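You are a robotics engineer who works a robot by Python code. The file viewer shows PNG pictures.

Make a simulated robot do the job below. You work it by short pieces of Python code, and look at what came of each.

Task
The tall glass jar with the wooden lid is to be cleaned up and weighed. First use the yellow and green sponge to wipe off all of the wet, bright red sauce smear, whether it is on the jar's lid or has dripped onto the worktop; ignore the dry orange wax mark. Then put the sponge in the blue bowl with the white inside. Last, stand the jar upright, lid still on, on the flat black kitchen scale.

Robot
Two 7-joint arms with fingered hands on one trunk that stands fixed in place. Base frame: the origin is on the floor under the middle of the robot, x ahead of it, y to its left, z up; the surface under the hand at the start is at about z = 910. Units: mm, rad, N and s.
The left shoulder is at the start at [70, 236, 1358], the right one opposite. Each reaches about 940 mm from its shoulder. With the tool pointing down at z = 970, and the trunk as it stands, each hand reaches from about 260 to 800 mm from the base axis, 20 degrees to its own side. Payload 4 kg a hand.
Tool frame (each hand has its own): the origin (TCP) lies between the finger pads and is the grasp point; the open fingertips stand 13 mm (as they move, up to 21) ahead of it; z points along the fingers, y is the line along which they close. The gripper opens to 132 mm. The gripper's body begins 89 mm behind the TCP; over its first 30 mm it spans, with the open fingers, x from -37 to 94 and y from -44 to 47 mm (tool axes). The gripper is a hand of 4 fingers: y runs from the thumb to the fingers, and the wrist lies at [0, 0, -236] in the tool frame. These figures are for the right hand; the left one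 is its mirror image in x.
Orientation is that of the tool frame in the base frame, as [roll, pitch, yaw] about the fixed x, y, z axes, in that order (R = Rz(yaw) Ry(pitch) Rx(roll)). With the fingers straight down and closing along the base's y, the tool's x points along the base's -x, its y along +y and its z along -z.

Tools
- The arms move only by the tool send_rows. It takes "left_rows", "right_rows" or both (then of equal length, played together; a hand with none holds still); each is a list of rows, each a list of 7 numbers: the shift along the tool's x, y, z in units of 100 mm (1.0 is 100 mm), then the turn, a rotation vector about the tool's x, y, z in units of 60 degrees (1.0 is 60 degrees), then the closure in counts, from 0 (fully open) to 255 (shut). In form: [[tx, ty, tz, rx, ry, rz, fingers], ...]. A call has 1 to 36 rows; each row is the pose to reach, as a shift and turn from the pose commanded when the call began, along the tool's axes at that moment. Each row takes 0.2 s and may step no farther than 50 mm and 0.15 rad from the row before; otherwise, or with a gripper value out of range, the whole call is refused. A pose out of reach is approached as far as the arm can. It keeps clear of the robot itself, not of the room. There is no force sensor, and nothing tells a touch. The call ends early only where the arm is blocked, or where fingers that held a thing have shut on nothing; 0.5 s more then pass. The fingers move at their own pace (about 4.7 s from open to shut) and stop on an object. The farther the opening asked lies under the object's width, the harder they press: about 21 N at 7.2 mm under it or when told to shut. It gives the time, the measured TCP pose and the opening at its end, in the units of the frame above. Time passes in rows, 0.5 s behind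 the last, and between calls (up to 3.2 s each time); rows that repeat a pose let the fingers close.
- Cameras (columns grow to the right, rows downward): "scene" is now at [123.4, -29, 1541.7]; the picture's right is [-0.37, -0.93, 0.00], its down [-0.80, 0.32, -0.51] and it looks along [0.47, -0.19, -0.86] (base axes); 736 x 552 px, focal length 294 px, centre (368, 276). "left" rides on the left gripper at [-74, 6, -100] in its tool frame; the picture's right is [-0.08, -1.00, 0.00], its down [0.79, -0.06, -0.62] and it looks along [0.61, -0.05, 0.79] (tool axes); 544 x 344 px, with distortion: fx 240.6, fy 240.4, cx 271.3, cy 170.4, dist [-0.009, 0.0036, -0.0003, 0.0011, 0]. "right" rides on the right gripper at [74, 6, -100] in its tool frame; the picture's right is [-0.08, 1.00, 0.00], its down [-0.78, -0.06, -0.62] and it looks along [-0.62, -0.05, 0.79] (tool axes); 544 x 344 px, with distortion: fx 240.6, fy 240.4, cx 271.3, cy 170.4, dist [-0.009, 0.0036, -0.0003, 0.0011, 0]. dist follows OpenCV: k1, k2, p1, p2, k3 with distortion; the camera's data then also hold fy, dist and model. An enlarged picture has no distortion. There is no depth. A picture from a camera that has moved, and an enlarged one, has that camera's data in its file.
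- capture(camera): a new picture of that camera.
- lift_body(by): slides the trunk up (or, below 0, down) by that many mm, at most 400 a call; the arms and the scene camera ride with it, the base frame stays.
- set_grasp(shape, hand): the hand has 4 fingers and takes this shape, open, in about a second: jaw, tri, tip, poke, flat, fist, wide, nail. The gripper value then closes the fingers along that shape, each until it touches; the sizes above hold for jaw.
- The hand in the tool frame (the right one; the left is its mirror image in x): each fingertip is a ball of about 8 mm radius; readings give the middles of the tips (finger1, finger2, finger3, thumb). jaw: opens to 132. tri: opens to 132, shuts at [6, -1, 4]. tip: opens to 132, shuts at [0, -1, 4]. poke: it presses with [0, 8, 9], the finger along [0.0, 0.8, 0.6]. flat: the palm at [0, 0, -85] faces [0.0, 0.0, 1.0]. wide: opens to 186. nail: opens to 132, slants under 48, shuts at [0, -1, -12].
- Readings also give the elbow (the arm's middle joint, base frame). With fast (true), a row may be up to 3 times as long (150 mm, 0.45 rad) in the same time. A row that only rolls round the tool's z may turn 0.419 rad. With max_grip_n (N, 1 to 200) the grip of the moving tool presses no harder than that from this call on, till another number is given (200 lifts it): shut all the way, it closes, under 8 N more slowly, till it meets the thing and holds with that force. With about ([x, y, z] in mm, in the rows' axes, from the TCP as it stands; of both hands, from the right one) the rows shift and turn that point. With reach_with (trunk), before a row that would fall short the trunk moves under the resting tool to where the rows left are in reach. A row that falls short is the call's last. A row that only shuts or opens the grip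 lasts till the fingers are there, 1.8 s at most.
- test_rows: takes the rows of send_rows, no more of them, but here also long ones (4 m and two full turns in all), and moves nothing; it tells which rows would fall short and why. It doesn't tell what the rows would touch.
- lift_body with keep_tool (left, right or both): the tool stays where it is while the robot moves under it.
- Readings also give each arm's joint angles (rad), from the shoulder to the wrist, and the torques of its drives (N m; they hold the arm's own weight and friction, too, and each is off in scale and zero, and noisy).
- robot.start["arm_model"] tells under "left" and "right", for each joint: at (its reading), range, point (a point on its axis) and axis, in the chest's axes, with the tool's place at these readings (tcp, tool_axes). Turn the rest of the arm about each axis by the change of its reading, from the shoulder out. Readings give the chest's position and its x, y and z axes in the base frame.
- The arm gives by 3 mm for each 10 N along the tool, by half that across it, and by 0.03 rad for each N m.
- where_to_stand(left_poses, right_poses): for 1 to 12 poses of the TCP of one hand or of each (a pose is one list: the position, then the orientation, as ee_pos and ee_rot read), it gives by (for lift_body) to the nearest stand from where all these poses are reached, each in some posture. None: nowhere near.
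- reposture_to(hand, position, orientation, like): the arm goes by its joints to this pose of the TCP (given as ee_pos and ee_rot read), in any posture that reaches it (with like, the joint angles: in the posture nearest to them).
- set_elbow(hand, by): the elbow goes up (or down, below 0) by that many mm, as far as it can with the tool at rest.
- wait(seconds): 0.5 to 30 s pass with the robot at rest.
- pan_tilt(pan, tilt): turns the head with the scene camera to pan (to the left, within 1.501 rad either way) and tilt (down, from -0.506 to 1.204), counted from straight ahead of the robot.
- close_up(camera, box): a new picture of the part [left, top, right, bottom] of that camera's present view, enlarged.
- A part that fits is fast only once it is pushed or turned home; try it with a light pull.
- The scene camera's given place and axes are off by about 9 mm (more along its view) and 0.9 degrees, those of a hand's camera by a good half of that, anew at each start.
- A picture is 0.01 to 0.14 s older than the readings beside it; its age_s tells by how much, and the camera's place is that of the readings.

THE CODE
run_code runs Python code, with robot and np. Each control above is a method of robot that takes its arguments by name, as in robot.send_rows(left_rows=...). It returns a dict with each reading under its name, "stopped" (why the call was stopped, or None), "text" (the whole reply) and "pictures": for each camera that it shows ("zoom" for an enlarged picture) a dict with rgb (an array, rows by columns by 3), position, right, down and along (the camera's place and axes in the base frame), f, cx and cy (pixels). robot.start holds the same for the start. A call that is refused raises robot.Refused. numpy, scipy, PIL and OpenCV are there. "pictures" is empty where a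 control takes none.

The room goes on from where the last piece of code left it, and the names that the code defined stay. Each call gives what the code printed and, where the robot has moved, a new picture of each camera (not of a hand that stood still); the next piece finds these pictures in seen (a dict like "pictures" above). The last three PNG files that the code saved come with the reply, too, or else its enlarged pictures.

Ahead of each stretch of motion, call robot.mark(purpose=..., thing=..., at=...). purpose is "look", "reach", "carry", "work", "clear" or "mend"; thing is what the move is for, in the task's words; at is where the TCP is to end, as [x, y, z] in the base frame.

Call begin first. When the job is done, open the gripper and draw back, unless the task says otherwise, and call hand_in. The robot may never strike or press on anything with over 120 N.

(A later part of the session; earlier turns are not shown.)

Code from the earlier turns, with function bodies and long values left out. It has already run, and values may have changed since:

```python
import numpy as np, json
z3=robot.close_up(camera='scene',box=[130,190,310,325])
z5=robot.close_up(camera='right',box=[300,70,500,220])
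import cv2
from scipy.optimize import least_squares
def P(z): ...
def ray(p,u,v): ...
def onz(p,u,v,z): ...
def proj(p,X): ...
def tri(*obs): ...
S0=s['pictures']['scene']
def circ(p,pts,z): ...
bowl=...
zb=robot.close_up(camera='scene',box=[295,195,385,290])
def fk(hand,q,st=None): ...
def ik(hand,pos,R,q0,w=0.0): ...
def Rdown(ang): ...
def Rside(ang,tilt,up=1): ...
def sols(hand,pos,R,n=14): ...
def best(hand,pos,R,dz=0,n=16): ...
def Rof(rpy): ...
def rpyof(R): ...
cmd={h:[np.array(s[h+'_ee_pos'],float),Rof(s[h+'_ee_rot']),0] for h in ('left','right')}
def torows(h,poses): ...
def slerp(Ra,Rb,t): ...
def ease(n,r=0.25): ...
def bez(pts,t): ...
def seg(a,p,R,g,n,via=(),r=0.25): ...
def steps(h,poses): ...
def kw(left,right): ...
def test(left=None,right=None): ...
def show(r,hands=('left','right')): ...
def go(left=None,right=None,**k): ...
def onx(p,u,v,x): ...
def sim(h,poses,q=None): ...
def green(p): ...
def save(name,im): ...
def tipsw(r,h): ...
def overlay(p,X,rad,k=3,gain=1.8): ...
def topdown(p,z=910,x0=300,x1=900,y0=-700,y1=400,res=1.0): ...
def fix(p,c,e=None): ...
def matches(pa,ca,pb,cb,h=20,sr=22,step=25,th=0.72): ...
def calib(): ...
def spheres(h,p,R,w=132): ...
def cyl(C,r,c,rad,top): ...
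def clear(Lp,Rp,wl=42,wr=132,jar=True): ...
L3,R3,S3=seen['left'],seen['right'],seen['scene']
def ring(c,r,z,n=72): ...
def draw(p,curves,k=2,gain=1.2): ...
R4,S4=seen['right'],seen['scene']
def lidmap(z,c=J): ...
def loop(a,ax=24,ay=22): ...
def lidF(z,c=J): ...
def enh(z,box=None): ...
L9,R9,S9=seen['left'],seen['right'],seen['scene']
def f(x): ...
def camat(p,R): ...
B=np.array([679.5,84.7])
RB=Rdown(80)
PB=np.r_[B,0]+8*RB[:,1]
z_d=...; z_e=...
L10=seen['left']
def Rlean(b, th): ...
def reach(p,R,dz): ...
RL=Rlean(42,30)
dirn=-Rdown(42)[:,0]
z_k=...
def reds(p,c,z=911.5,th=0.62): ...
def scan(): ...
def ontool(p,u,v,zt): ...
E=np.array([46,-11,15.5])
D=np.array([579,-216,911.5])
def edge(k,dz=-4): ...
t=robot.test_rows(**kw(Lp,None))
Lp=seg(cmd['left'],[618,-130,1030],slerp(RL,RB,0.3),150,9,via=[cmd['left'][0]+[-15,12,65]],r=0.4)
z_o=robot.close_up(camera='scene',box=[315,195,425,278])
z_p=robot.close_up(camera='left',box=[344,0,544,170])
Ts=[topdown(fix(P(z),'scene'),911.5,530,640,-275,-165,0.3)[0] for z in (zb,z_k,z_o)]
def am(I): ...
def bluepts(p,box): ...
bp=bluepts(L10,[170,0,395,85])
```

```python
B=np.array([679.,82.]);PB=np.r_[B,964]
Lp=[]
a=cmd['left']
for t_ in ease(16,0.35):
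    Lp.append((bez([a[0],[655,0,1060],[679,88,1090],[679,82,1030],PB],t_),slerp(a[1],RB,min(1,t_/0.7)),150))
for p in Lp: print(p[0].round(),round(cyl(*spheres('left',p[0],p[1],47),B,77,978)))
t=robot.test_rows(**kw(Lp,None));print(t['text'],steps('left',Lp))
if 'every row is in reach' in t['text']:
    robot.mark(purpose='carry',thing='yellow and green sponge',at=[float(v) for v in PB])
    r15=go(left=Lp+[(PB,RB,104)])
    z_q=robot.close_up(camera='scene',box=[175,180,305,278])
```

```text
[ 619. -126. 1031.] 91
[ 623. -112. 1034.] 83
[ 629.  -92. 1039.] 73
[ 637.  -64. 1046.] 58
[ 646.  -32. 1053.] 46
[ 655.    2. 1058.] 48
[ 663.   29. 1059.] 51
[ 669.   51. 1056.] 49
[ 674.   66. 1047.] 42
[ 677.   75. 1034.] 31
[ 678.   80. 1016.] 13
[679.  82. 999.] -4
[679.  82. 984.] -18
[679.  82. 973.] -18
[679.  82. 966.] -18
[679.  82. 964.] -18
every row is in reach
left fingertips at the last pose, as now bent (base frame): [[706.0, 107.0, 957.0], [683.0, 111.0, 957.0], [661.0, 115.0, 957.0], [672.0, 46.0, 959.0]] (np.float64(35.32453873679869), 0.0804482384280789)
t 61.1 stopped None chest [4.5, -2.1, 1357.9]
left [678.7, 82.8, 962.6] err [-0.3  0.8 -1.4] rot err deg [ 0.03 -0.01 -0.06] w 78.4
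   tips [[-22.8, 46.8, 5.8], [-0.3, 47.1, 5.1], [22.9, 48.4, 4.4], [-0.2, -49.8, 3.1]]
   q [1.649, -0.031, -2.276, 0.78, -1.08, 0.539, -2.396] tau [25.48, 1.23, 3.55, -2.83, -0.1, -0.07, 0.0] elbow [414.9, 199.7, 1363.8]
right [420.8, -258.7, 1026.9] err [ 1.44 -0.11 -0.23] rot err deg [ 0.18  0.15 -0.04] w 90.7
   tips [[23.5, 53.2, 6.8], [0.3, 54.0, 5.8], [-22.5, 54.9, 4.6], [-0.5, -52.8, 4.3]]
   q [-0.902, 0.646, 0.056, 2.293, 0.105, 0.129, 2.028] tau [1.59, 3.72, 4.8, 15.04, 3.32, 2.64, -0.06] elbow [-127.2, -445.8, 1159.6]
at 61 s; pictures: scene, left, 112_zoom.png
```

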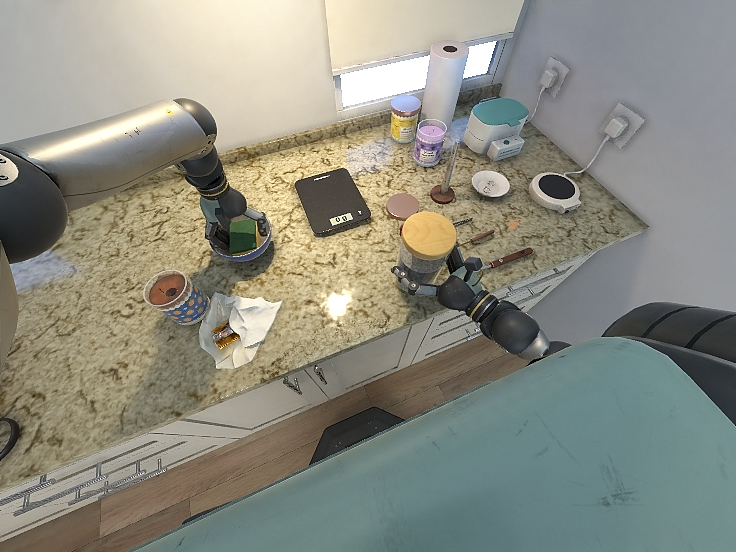

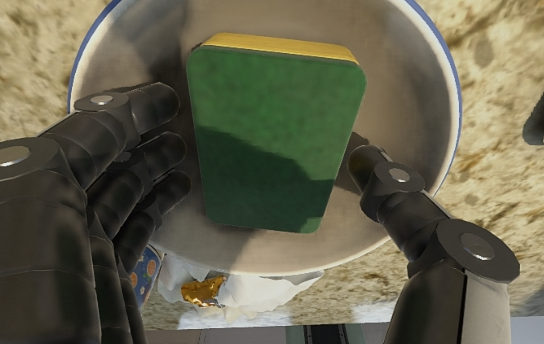

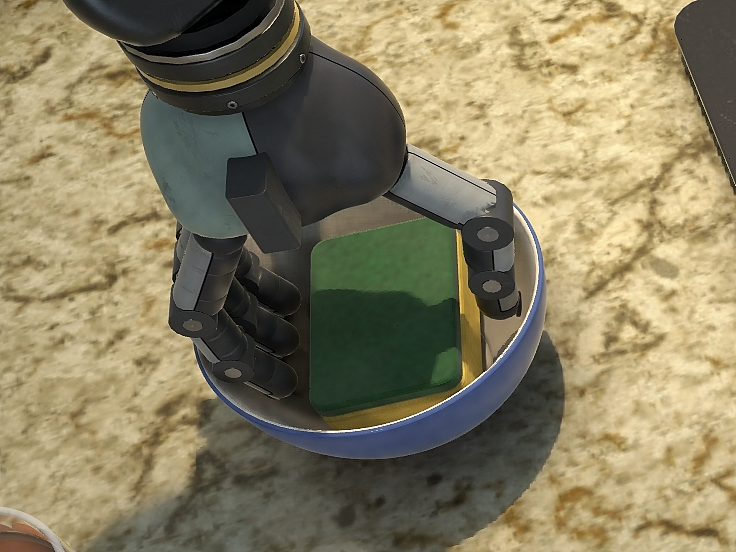

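```python
z_r=robot.close_up(camera='scene',box=[275,158,395,248])
z_s=robot.close_up(camera='scene',box=[365,205,495,303])
R15=robot.capture(camera='right')['pictures']['right']
save('a.png',P(z_r)['rgb']);save('b.png',P(z_s)['rgb'])
save('c.png',np.vstack([draw(R4,[],2,1.3),draw(R15,[],2,1.3)]))
```

```text
at 61 s; pictures: a.png, b.png, c.png
```

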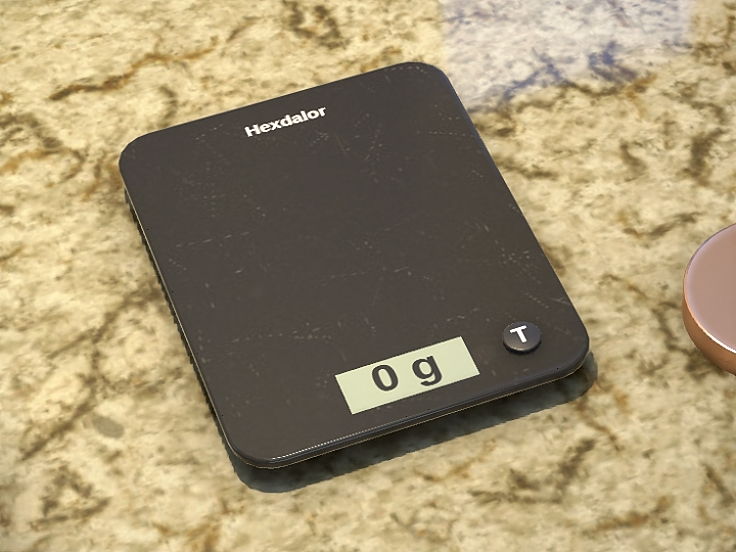

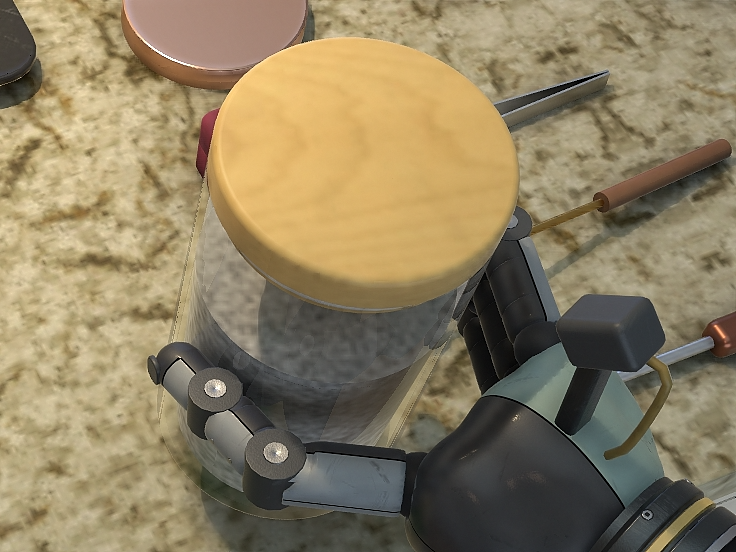

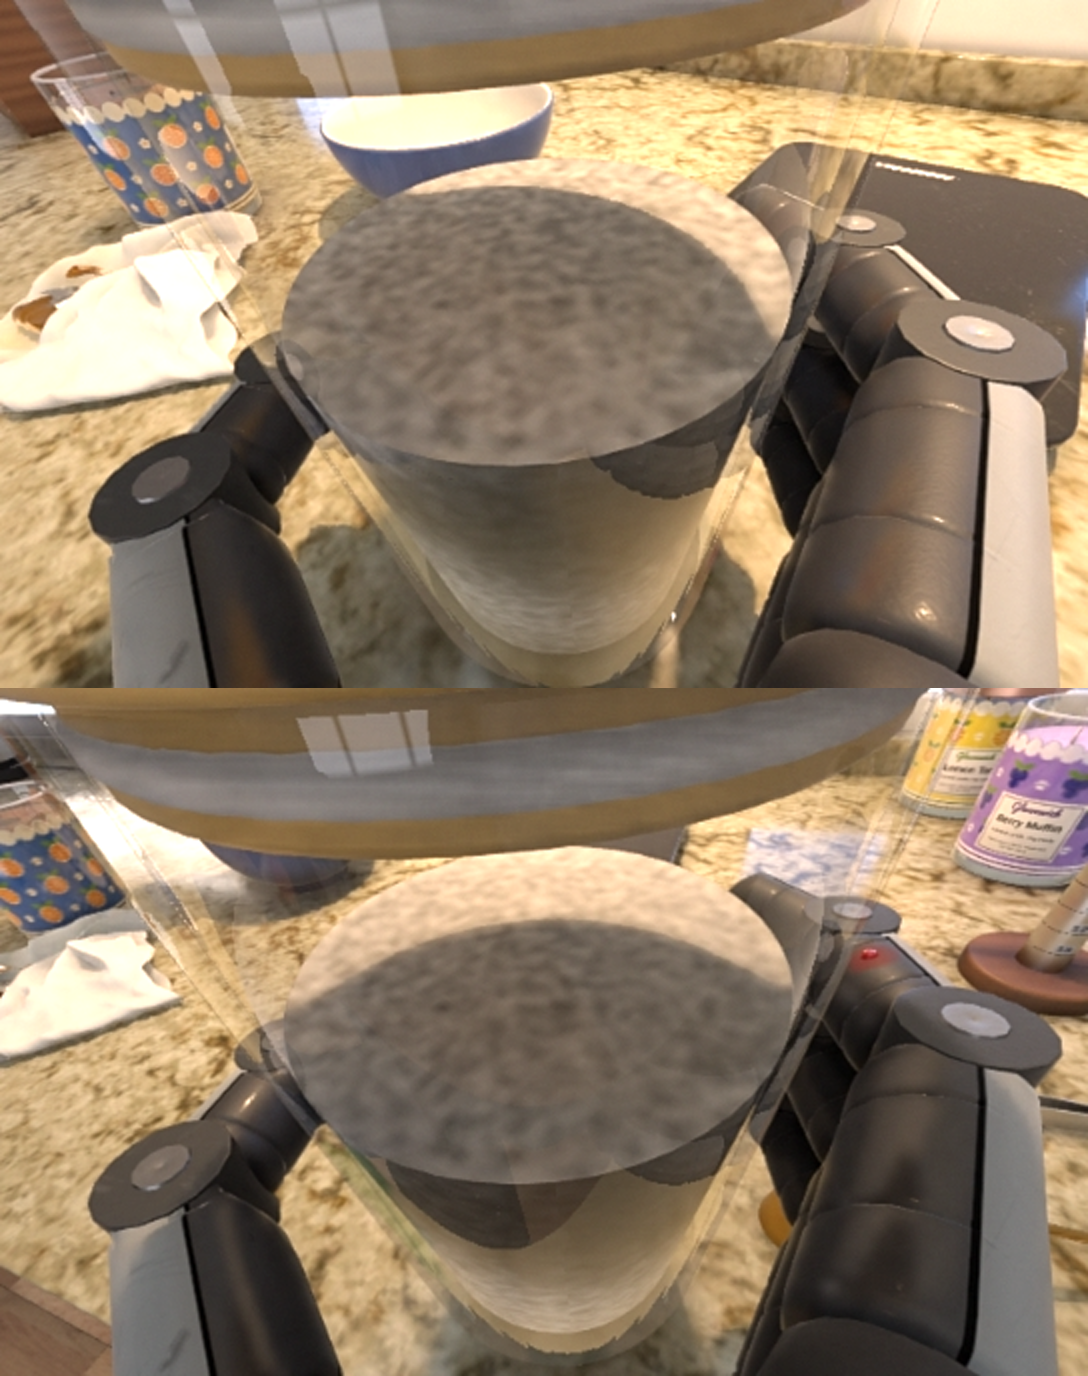

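```python
pr=fix(P(z_r),'scene');p5=fix(P(z5),'right');r3f=fix(R3,'right');r4f=fix(R4,'right');r15f=fix(R15,'right')
for a,b,c in [((335,376),(247,149),(350.5,100.5)),((460,336),(175,153),(398,113)),((479,374),(178,127),(392,123.5)),((352,414),(252,121),(341.5,108))]:
    print(tri((pr,*a),(p5,*b),(r3f,*c)))
print('hex',tri((pr,286,122),(p5,181,290),(r3f,415.5,63.5),(r4f,458,85.5)))
print('disp',tri((pr,460,336),(fix(P(z_p),'left'),31,36)))
print([onz(pr,u,v,928) for u,v in [(114,140),(435,54),(600,363),(240,474),(521,335)]])
def ringres(p,pts,c,n,rad):
    o=[]
    for u,v in pts:
        O,d=ray(p,u,v);X=O+d*((c-O)@n)/(d@n);Y=c+(X-c)/np.linalg.norm(X-c)*rad
        tn=np.cross(n,Y-c);m=np.cross(d,tn);m/=np.linalg.norm(m);o.append((Y-O)@m)
    return o
def ringres2(p,pts,c,n,rad):
    a=np.linspace(0,2*np.pi,721);e1=np.cross(n,[1,0,0]);e1/=np.linalg.norm(e1);e2=np.cross(n,e1)
    X=c+rad*(np.outer(np.cos(a),e1)+np.outer(np.sin(a),e2));C=proj(p,X);o=[]
    for uv in np.array(pts,float):
        i=np.linalg.norm(C[:-1]-uv,axis=1).argmin();t=C[i+1]-C[i];t/=np.linalg.norm(t);w=uv-C[i]
        o.append((t[0]*w[1]-t[1]*w[0])/p['f']*((X[i]-p['position'])@p['along']))
    return o
f4=np.array([(282,330),(310,258),(400,190),(480,166),(580,158),(680,176),(750,215),(790,280),(775,355),(720,412),(620,452),(520,464),(420,456),(330,412)])/2
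p4=np.array([(110,58),(200,88),(320,97),(450,92),(600,76),(750,46),(850,10)])/2
b4=np.array([(460,610),(500,643),(560,655),(620,643),(665,605)])/2
f15=(np.array([(285,1030),(310,955),(400,882),(480,857),(580,847),(680,866),(750,910),(791,990),(775,1065),(720,1127),(620,1172),(520,1184),(420,1172),(330,1122)])-[0,688])/2
p15=(np.array([(110,808),(200,845),(320,858),(450,856),(600,842),(750,807),(860,755)])-[0,688])/2
b15=(np.array([(465,1302),(505,1326),(560,1333),(610,1320),(650,1290)])-[0,688])/2
ld15=[(221,130),(240,80),(285,48),(345,38),(410,52),(470,87),(510,135),(519,180),(500,235),(450,270),(380,283),(310,267),(255,225),(228,180)]
bs15=[(160,420),(175,462),(215,497),(260,515),(300,519),(330,513)]
ld4=[(220,150),(235,100),(285,55),(365,36),(440,52),(490,100),(504,150),(485,205),(430,243),(360,254),(290,238),(238,197)]
bs4=[(305,472),(345,497),(395,506),(445,497)]
def model(x):
    rc,hc,rp,hp,hb=x[:5];o=[]
    for base,n,pr_,ps,f_,p_,b_,l_,s_ in [(np.r_[x[5:7],911.5],np.array([0,0,1.]),r4f,fix(P(z_d),'scene'),f4,p4,b4,ld4,bs4),(x[7:10],np.r_[x[10:12],1],r15f,fix(P(z_s),'scene'),f15,p15,b15,ld15,bs15)]:
        n=n/np.linalg.norm(n)
        o+=ringres2(pr_,f_,base+hc*n,n,rc)+ringres2(pr_,p_,base+hp*n,n,rp)+ringres2(pr_,b_,base+hb*n,n,x[12])
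        o+=list(0.7*np.array(ringres2(ps,l_,base+x[13]*n,n,50.2)+ringres2(ps,s_,base,n,50)))
    return o+[(rp-43)/3,(hb-8)/3]
rj=least_squares(model,[44,110,43,145,8,530,-130,416,-260,946,-.06,-.02,42,177],x_scale=[1]*10+[.01,.01,1,1])
print(rj.x.round(3).tolist(),np.abs(rj.fun).max(),np.std(rj.fun))
nj=np.r_[rj.x[10:12],1];nj/=np.linalg.norm(nj);print('tilt',np.degrees(np.arccos(nj[2])))
Rr=Rof(r15['right_ee_rot']);Tr=np.array(r15['right_ee_pos']);base_t=(rj.x[7:10]-Tr)@Rr;n_t=nj@Rr;print(base_t,n_t)
```

```text
(array([ 678.34, -139.63,  926.84]), [np.float64(2.0), np.float64(1.0), np.float64(2.9)])
(array([ 679.2 , -200.16,  926.46]), [np.float64(1.9), np.float64(0.6), np.float64(2.4)])
(array([ 655.57, -201.18,  924.91]), [np.float64(1.7), np.float64(0.5), np.float64(1.4)])
(array([ 652.87, -140.27,  927.33]), [np.float64(2.2), np.float64(1.9), np.float64(2.9)])
hex (array([ 846.81, -168.97,  925.31]), [np.float64(2.5), np.float64(1.2), np.float64(2.7), np.float64(0.7)])
disp (array([ 674.74, -200.55,  933.62]), [np.float64(0.6), np.float64(0.6)])
[array([865.19, -88.79, 928.  ]), array([ 862.96, -256.31,  928.  ]), array([ 640.1, -254.1,  928. ]), array([641.85, -85.42, 928.  ]), array([ 669.4 , -227.33,  928.  ])]
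[45.845, 110.605, 43.762, 145.289, 10.976, 525.959, -131.873, 407.0, -263.971, 948.12, -0.018, -0.007, 41.399, 180.379] 14.141729919131338 3.2374419846136058
tilt 1.09356281408889
[-79.78   0.55  -7.73] [ 0.99 -0.   -0.11]
at 61 s; pictures: none, as the robot has not moved
```

```python
def ringres2(p,pts,c,n,rad):
    a=np.linspace(0,2*np.pi,721);e1=np.cross(n,[1,0,0]);e1/=np.linalg.norm(e1);e2=np.cross(n,e1)
    X=c+rad*(np.outer(np.cos(a),e1)+np.outer(np.sin(a),e2));C=proj(p,X);o=[]
    dep=np.linalg.norm(c-p['position'])
    for uv in np.array(pts,float):
        i=np.linalg.norm((C[:-1]+C[1:])/2-uv,axis=1).argmin();t=C[i+1]-C[i];t/=np.linalg.norm(t);w=uv-C[i]
        o.append((t[0]*w[1]-t[1]*w[0])/p['f']*dep)
    return o
res=[]
for hp in (150,153,156):
    for hc in (105,112):
        rj=least_squares(model,[44,hc,43,hp,8,530,-130,416,-260,946,-.06,-.02,42,177],x_scale=[1]*10+[.01,.01,1,1],loss='soft_l1')
        res.append(rj);print(rj.x.round(3).tolist(),np.abs(rj.fun).max().round(1),np.std(rj.fun).round(2))
rj=min(res,key=lambda r:r.cost);print(rj.fun.round(1))
nj=np.r_[rj.x[10:12],1];nj/=np.linalg.norm(nj);print('tilt',np.degrees(np.arccos(nj[2])))
base_t=(rj.x[7:10]-Tr)@Rr;n_t=nj@Rr;print(base_t,n_t)
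```

```text
[47.225, 110.822, 46.485, 155.278, 9.221, 528.508, -130.125, 411.864, -261.295, 943.496, -0.04, -0.028, 44.162, 180.635] 4.0 1.15
[47.225, 110.822, 46.485, 155.278, 9.221, 528.508, -130.125, 411.864, -261.295, 943.496, -0.04, -0.028, 44.162, 180.635] 4.0 1.15
[47.225, 110.822, 46.485, 155.278, 9.221, 528.508, -130.125, 411.864, -261.295, 943.496, -0.04, -0.028, 44.162, 180.635] 4.0 1.15
[47.225, 110.822, 46.485, 155.278, 9.221, 528.508, -130.125, 411.864, -261.295, 943.496, -0.04, -0.028, 44.162, 180.635] 4.0 1.15
[47.225, 110.822, 46.485, 155.278, 9.221, 528.508, -130.125, 411.864, -261.295, 943.496, -0.04, -0.028, 44.162, 180.635] 4.0 1.15
[47.225, 110.822, 46.485, 155.278, 9.221, 528.508, -130.125, 411.864, -261.295, 943.496, -0.04, -0.028, 44.162, 180.635] 4.0 1.15
[ 0.8  0.8  0.9  0.5  0.3  0.1 -0.2 -0.2  0.2  0.6 -0.3 -0.8 -0.2 -0.4  0.1 -0.9  0.1  0.4  0.6  0.1 -1.   0.2  0.6 -0.3  0.  -0.7 -1.  -0.7 -0.3
 -0.5 -0.6 -1.1  0.2  1.8  1.3 -0.1 -1.3 -1.7 -1.1 -2.5 -2.8 -2.2 -0.1 -0.2 -0.3 -0.8 -0.4 -0.1 -0.4 -0.6 -0.1  0.5  0.3  0.   0.3  0.   0.5  0.5
  0.3  0.1  0.2 -0.5 -2.2  2.   1.3 -0.1 -0.9 -1.5 -1.8 -0.1  0.5  0.3 -0.5 -0.8 -0.3 -0.6 -0.9 -1.7 -1.6 -1.6 -2.4 -2.6 -1.9 -2.6 -3.9 -4.  -3.1
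 -2.4  1.2  0.4]
tilt 2.8066324848827846
[-83.9   -0.29  -1.86] [ 0.99  0.01 -0.14]
at 61 s; pictures: none, as the robot has not moved
```

```python
RS=Rside(20,8.3);print(RS@n_t)
PS=np.array([762,-171,928.])-RS@base_t;print(PS)
a=cmd['right'];Rp=[]
for t_ in ease(22,0.35):
    Rp.append((bez([a[0],[560,-225,1050],PS+[0,0,50],PS+[0,0,35],PS+[0,0,5]],t_),slerp(a[1],RS,min(1,t_/0.8)),255))
Rp+=[(PS+[0,0,k],RS,255) for k in (3,1.2,0)]
Lp=seg(cmd['left'],[615,135,1120],RB,104,13,via=[PB+[0,0,90],PB+[0,0,140]],r=0.35)
Lp=[(p,R,104 if p[2]<1020 else 0) for p,R,g in Lp];Lp+=[Lp[-1]]*(len(Rp)-len(Lp))
print([(p[0]+p[1]@base_t).round().tolist() for p in Rp])
t=robot.test_rows(**kw(Lp,Rp));print(t['text'],steps('left',Lp),steps('right',Rp))
if 'every row is in reach' in t['text']:
    robot.mark(purpose='carry',thing='tall glass jar with the wooden lid',at=[float(v) for v in PS])
    r16=go(left=Lp,right=Rp)
    z_t=robot.close_up(camera='scene',box=[255,120,425,248])
```

```text
[ 0.01 -0.01  1.  ]
[ 775.21 -166.5  1010.75]
[[413.0, -261.0, 944.0], [421.0, -259.0, 945.0], [434.0, -256.0, 947.0], [453.0, -251.0, 950.0], [478.0, -245.0, 953.0], [509.0, -237.0, 957.0], [545.0, -228.0, 960.0], [585.0, -218.0, 963.0], [624.0, -208.0, 965.0], [658.0, -199.0, 966.0], [688.0, -191.0, 966.0], [712.0, -184.0, 965.0], [731.0, -179.0, 963.0], [745.0, -176.0, 959.0], [754.0, -173.0, 955.0], [759.0, -172.0, 950.0], [761.0, -171.0, 945.0], [762.0, -171.0, 941.0], [762.0, -171.0, 938.0], [762.0, -171.0, 935.0], [762.0, -171.0, 934.0], [762.0, -171.0, 933.0], [762.0, -171.0, 931.0], [762.0, -171.0, 929.0], [762.0, -171.0, 928.0]]
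every row is in reach
left fingertips at the last pose, as now bent (base frame): [[645.0, 178.0, 1114.0], [622.0, 182.0, 1114.0], [600.0, 187.0, 1114.0], [606.0, 87.0, 1116.0]]
right fingertips at the last pose, as now bent (base frame): [[802.0, -212.0, 1034.0], [798.0, -215.0, 1011.0], [795.0, -217.0, 989.0], [761.0, -115.0, 1012.0]] (np.float64(24.264019980120292), 0.0) (np.float64(42.063599540199604), 0.005030491866285861)
t 67.0 stopped None chest [5.3, -0.4, 1357.9]
left [613.1, 134.1, 1120.3] err [-1.9 -0.9  0.3] rot err deg [ 0.03 -0.01 -0.06] w 131.8
   tips [[-22.8, 73.7, 4.6], [-0.1, 74.2, 4.9], [23.4, 73.7, 4.3], [-0.5, -75.9, 3.2]]
   q [2.028, 0.304, -2.124, 1.401, -1.237, 0.49, -2.257] tau [22.27, 0.48, 6.46, -2.22, -0.06, -0.15, 0.03] elbow [382.0, 313.9, 1490.7]
right [776.2, -165.6, 1010.8] err [0.99 0.9  0.05] rot err deg [ 0.07 -0.28  0.08] w 90.7
   tips [[22.9, 51.9, 5.8], [0.3, 54.0, 5.8], [-22.5, 54.9, 4.6], [-0.5, -52.8, 4.3]]
   q [0.333, 0.349, -0.36, 1.436, -0.147, -0.162, 2.011] tau [26.42, 1.55, 4.96, 13.74, 2.73, 1.96, -0.03] elbow [206.9, -343.0, 1057.3]
at 67 s; pictures: scene, right, left, 119_zoom.png
```

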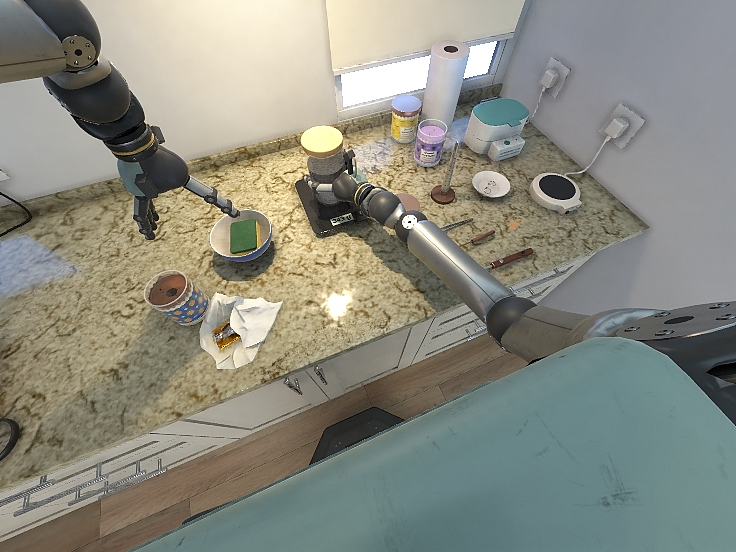

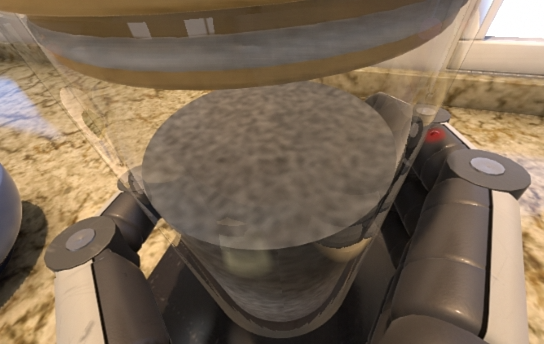

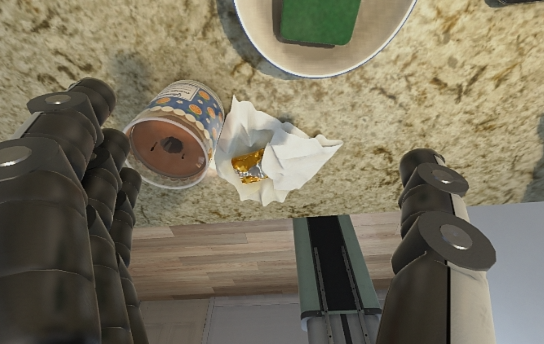

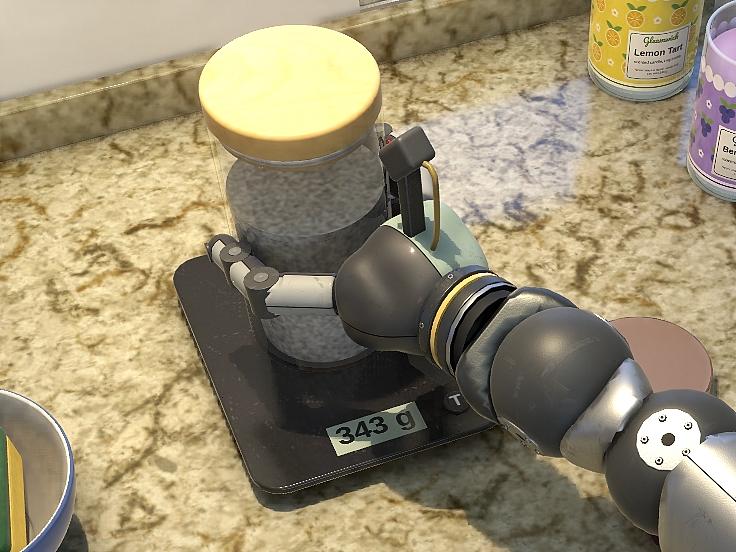

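```python
PS2=PS+[0,0,-2.2]
robot.mark(purpose='carry',thing='tall glass jar with the wooden lid',at=[float(v) for v in PS2])
r17=go(right=[(PS+[0,0,-1.3],RS,255),(PS2,RS,255),(PS2,RS,0)])
z_u=robot.close_up(camera='scene',box=[255,120,425,248])
```

```text
t 69.1 stopped None chest [5.3, 0.2, 1358.2]
left [612.9, 134.3, 1119.9] err [-2.1 -0.7 -0.1] rot err deg [ 0.03 -0.01 -0.06] w 131.8
   tips [[-22.8, 73.7, 4.6], [-0.1, 74.2, 4.9], [23.4, 73.7, 4.3], [-0.5, -75.9, 3.2]]
   q [2.025, 0.302, -2.126, 1.396, -1.237, 0.49, -2.26] tau [22.83, 1.07, 6.32, -2.24, 0.0, -0.1, 0.0] elbow [382.8, 312.7, 1494.3]
right [773.7, -166.1, 1009.4] err [-1.51  0.4   0.85] rot err deg [0.1  0.03 0.02] w 131.9
   tips [[23.0, 74.5, 5.3], [-0.1, 74.5, 5.6], [-23.4, 73.5, 5.2], [-0.1, -76.0, 3.8]]
   q [0.333, 0.349, -0.358, 1.429, -0.148, -0.161, 2.011] tau [19.94, 1.29, 3.19, 9.08, 1.29, 1.01, -0.04] elbow [206.9, -343.0, 1057.3]
at 69 s; pictures: scene, right, 122_zoom.png
```

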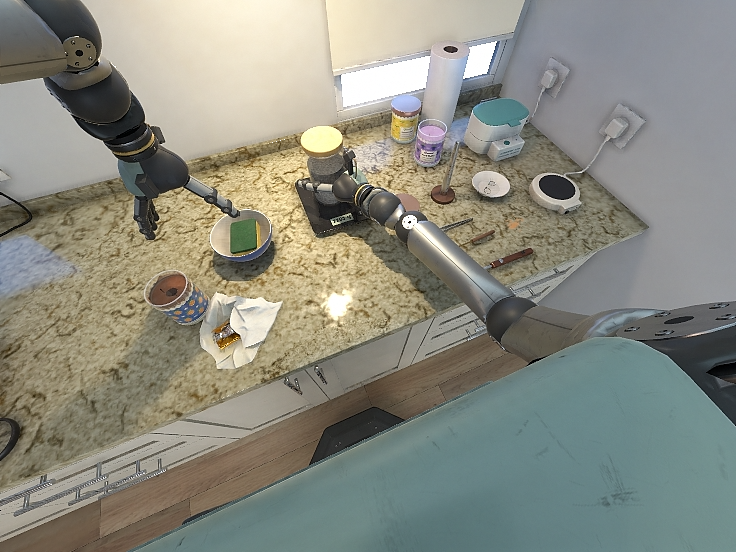

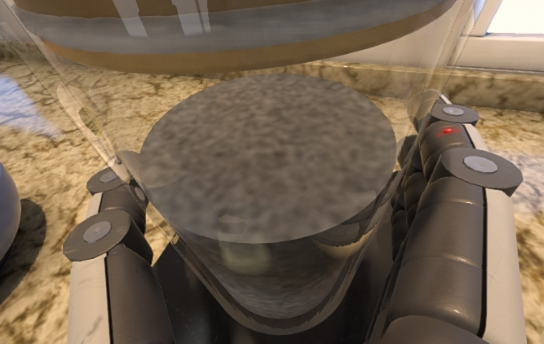

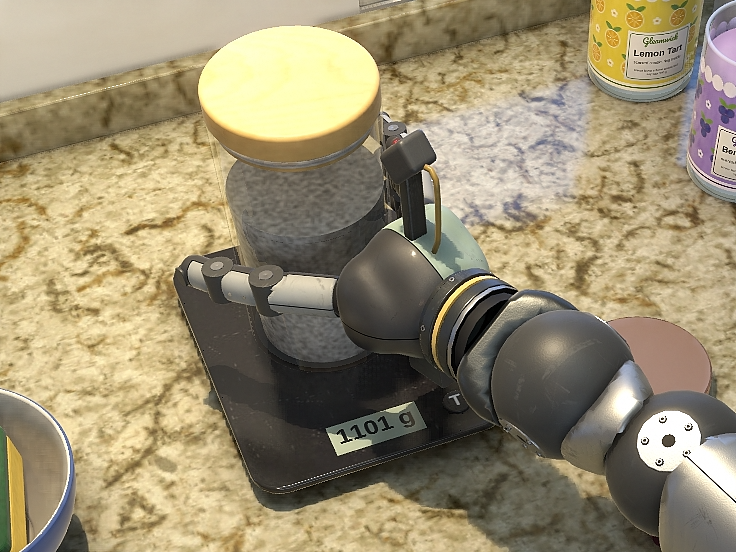

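```python
PE=PS2-270*RS[:,2]+[0,-30,55]
Rp=seg(cmd['right'],PE,RS,0,13,via=[PS2-110*RS[:,2],PS2-200*RS[:,2]],r=0.35)
t=robot.test_rows(**kw(None,Rp));print(t['text'],steps('right',Rp))
if 'every row is in reach' in t['text']:
    robot.mark(purpose='clear',thing='tall glass jar with the wooden lid',at=[float(v) for v in PE])
    r18=go(right=Rp)
    scan()
    z_v=robot.close_up(camera='scene',box=[195,115,405,272])
    z_w=robot.close_up(camera='scene',box=[300,205,440,330])
    Sf=robot.capture(camera='scene')['pictures']['scene']
    save('a.png',P(z_v)['rgb']);save('b.png',P(z_w)['rgb'])
    save('c.png',cv2.resize(np.vstack([S0['rgb'][80:380,120:660],Sf['rgb'][80:380,120:660]]),None,fx=1.8,fy=1.8,interpolation=cv2.INTER_CUBIC))
```

```text
every row is in reach
right fingertips at the last pose, as now bent (base frame): [[558.0, -353.0, 1125.0], [554.0, -355.0, 1103.0], [551.0, -356.0, 1080.0], [502.0, -214.0, 1103.0]] (np.float64(35.19993031432771), 0.0)
t 72.0 stopped None chest [3.2, -2.2, 1357.8]
left [612.7, 133.7, 1120.0] err [-2.3 -1.3  0. ] rot err deg [ 0.03 -0.01 -0.06] w 131.8
   tips [[-22.8, 73.7, 4.6], [-0.1, 74.2, 4.9], [23.4, 73.7, 4.3], [-0.5, -75.9, 3.2]]
   q [2.023, 0.298, -2.128, 1.388, -1.237, 0.494, -2.264] tau [23.14, 0.5, 6.47, -2.33, -0.07, -0.13, 0.02] elbow [381.2, 311.9, 1490.6]
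right [525.5, -286.7, 1102.5] err [ 1.35  1.18 -0.03] rot err deg [0.13 0.04 0.02] w 131.8
   tips [[23.0, 74.5, 5.3], [-0.1, 74.5, 5.6], [-23.4, 73.5, 5.2], [-0.1, -76.0, 3.8]]
   q [-0.583, 0.801, 0.188, 2.302, -0.119, -0.182, 2.351] tau [4.48, 6.64, 4.36, 6.85, 2.19, 0.87, -0.13] elbow [-34.9, -491.9, 1144.3]
(250, 165) []
(250, 247) []
(250, 329) []
(360, 165) [([742.0, -532.0], 196), ([561.0, -335.0], 13357)]
(360, 247) []
(360, 329) []
(470, 165) []
(470, 247) []
(470, 329) []
at 72 s; pictures: scene, right, a.png, b.png, c.png
```

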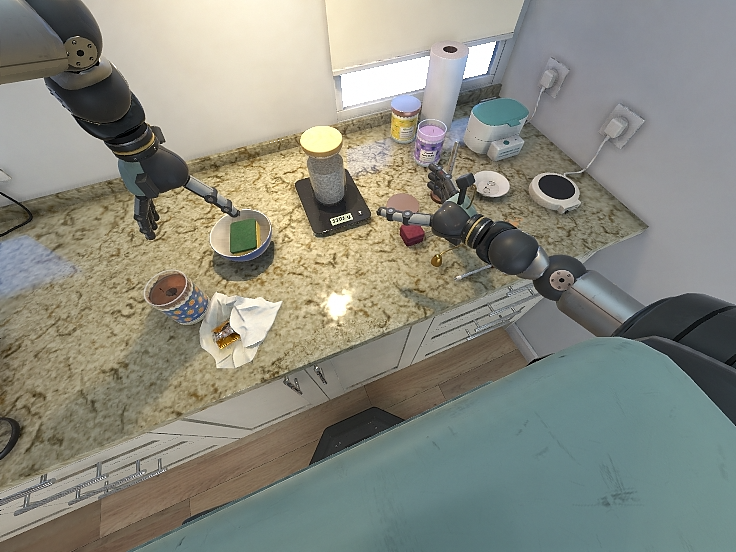

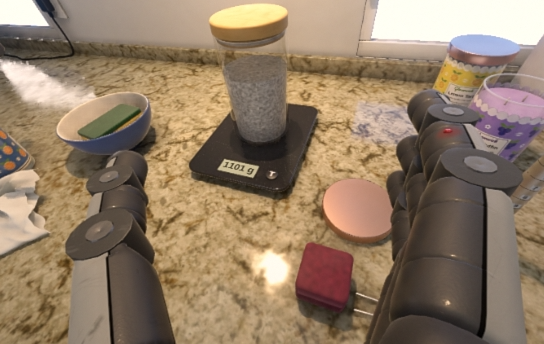

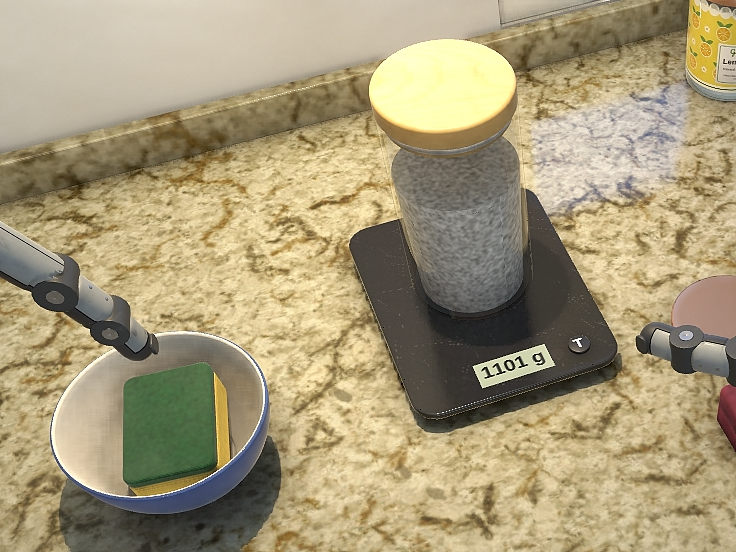

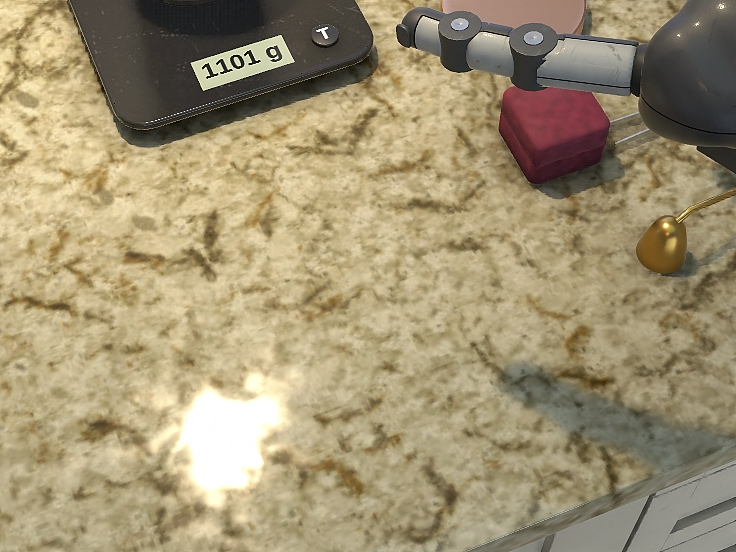

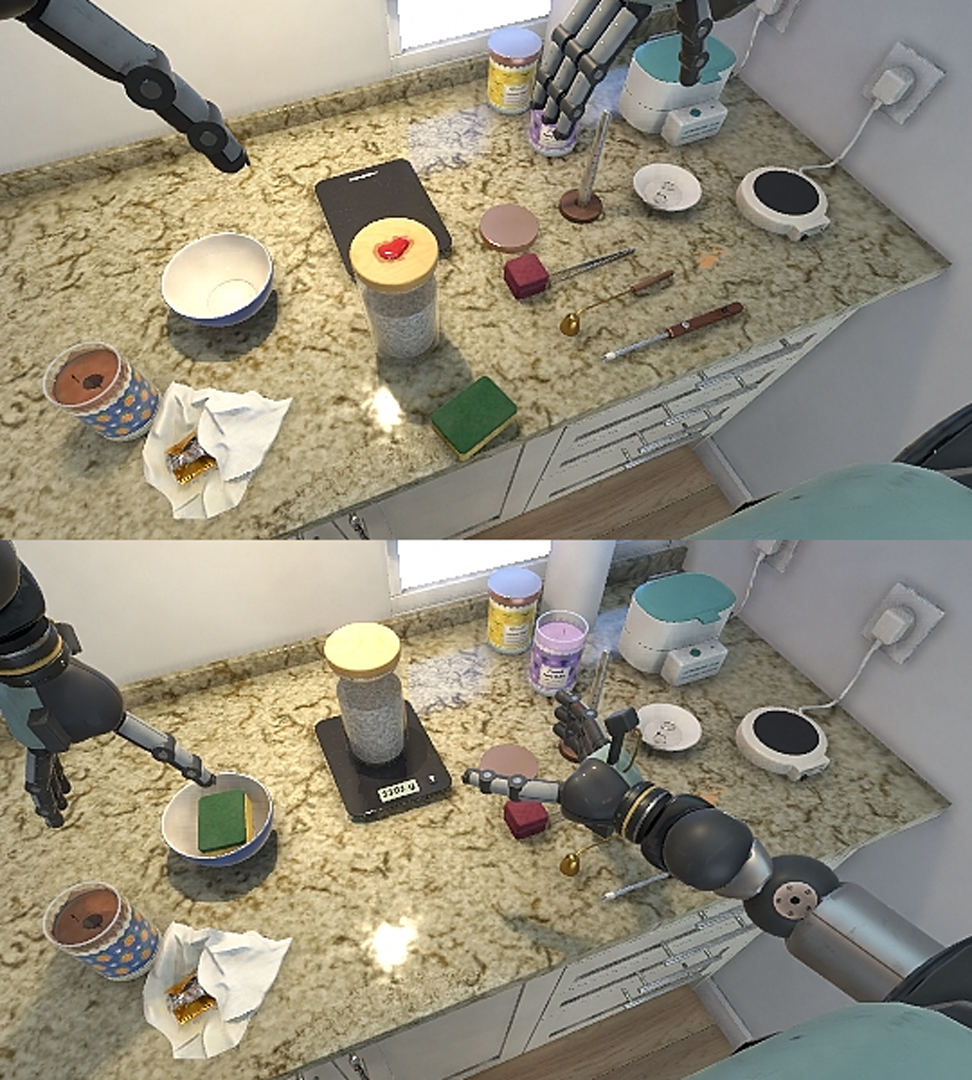

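```python
a1=robot.close_up(camera='right',box=[190,0,310,76])
a2=robot.close_up(camera='right',box=[150,180,400,338])
a3=robot.close_up(camera='right',box=[160,40,400,200])
```

```text
at 72 s; pictures: 139_zoom.png, 140_zoom.png, 141_zoom.png
```

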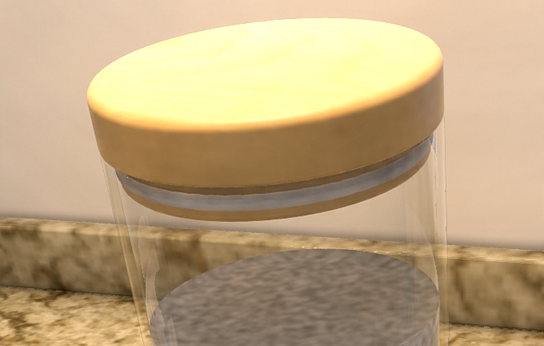

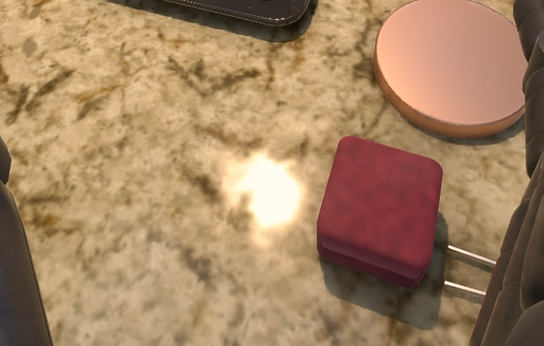

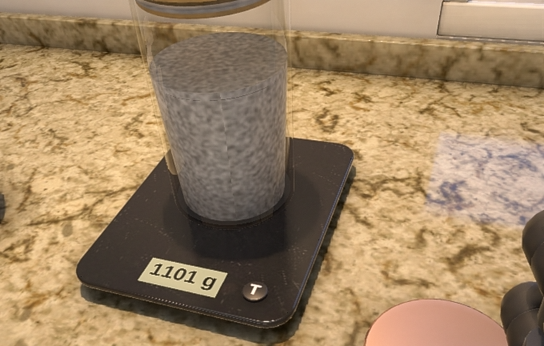

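Request:
hand_in()

```text
Handed in.
```

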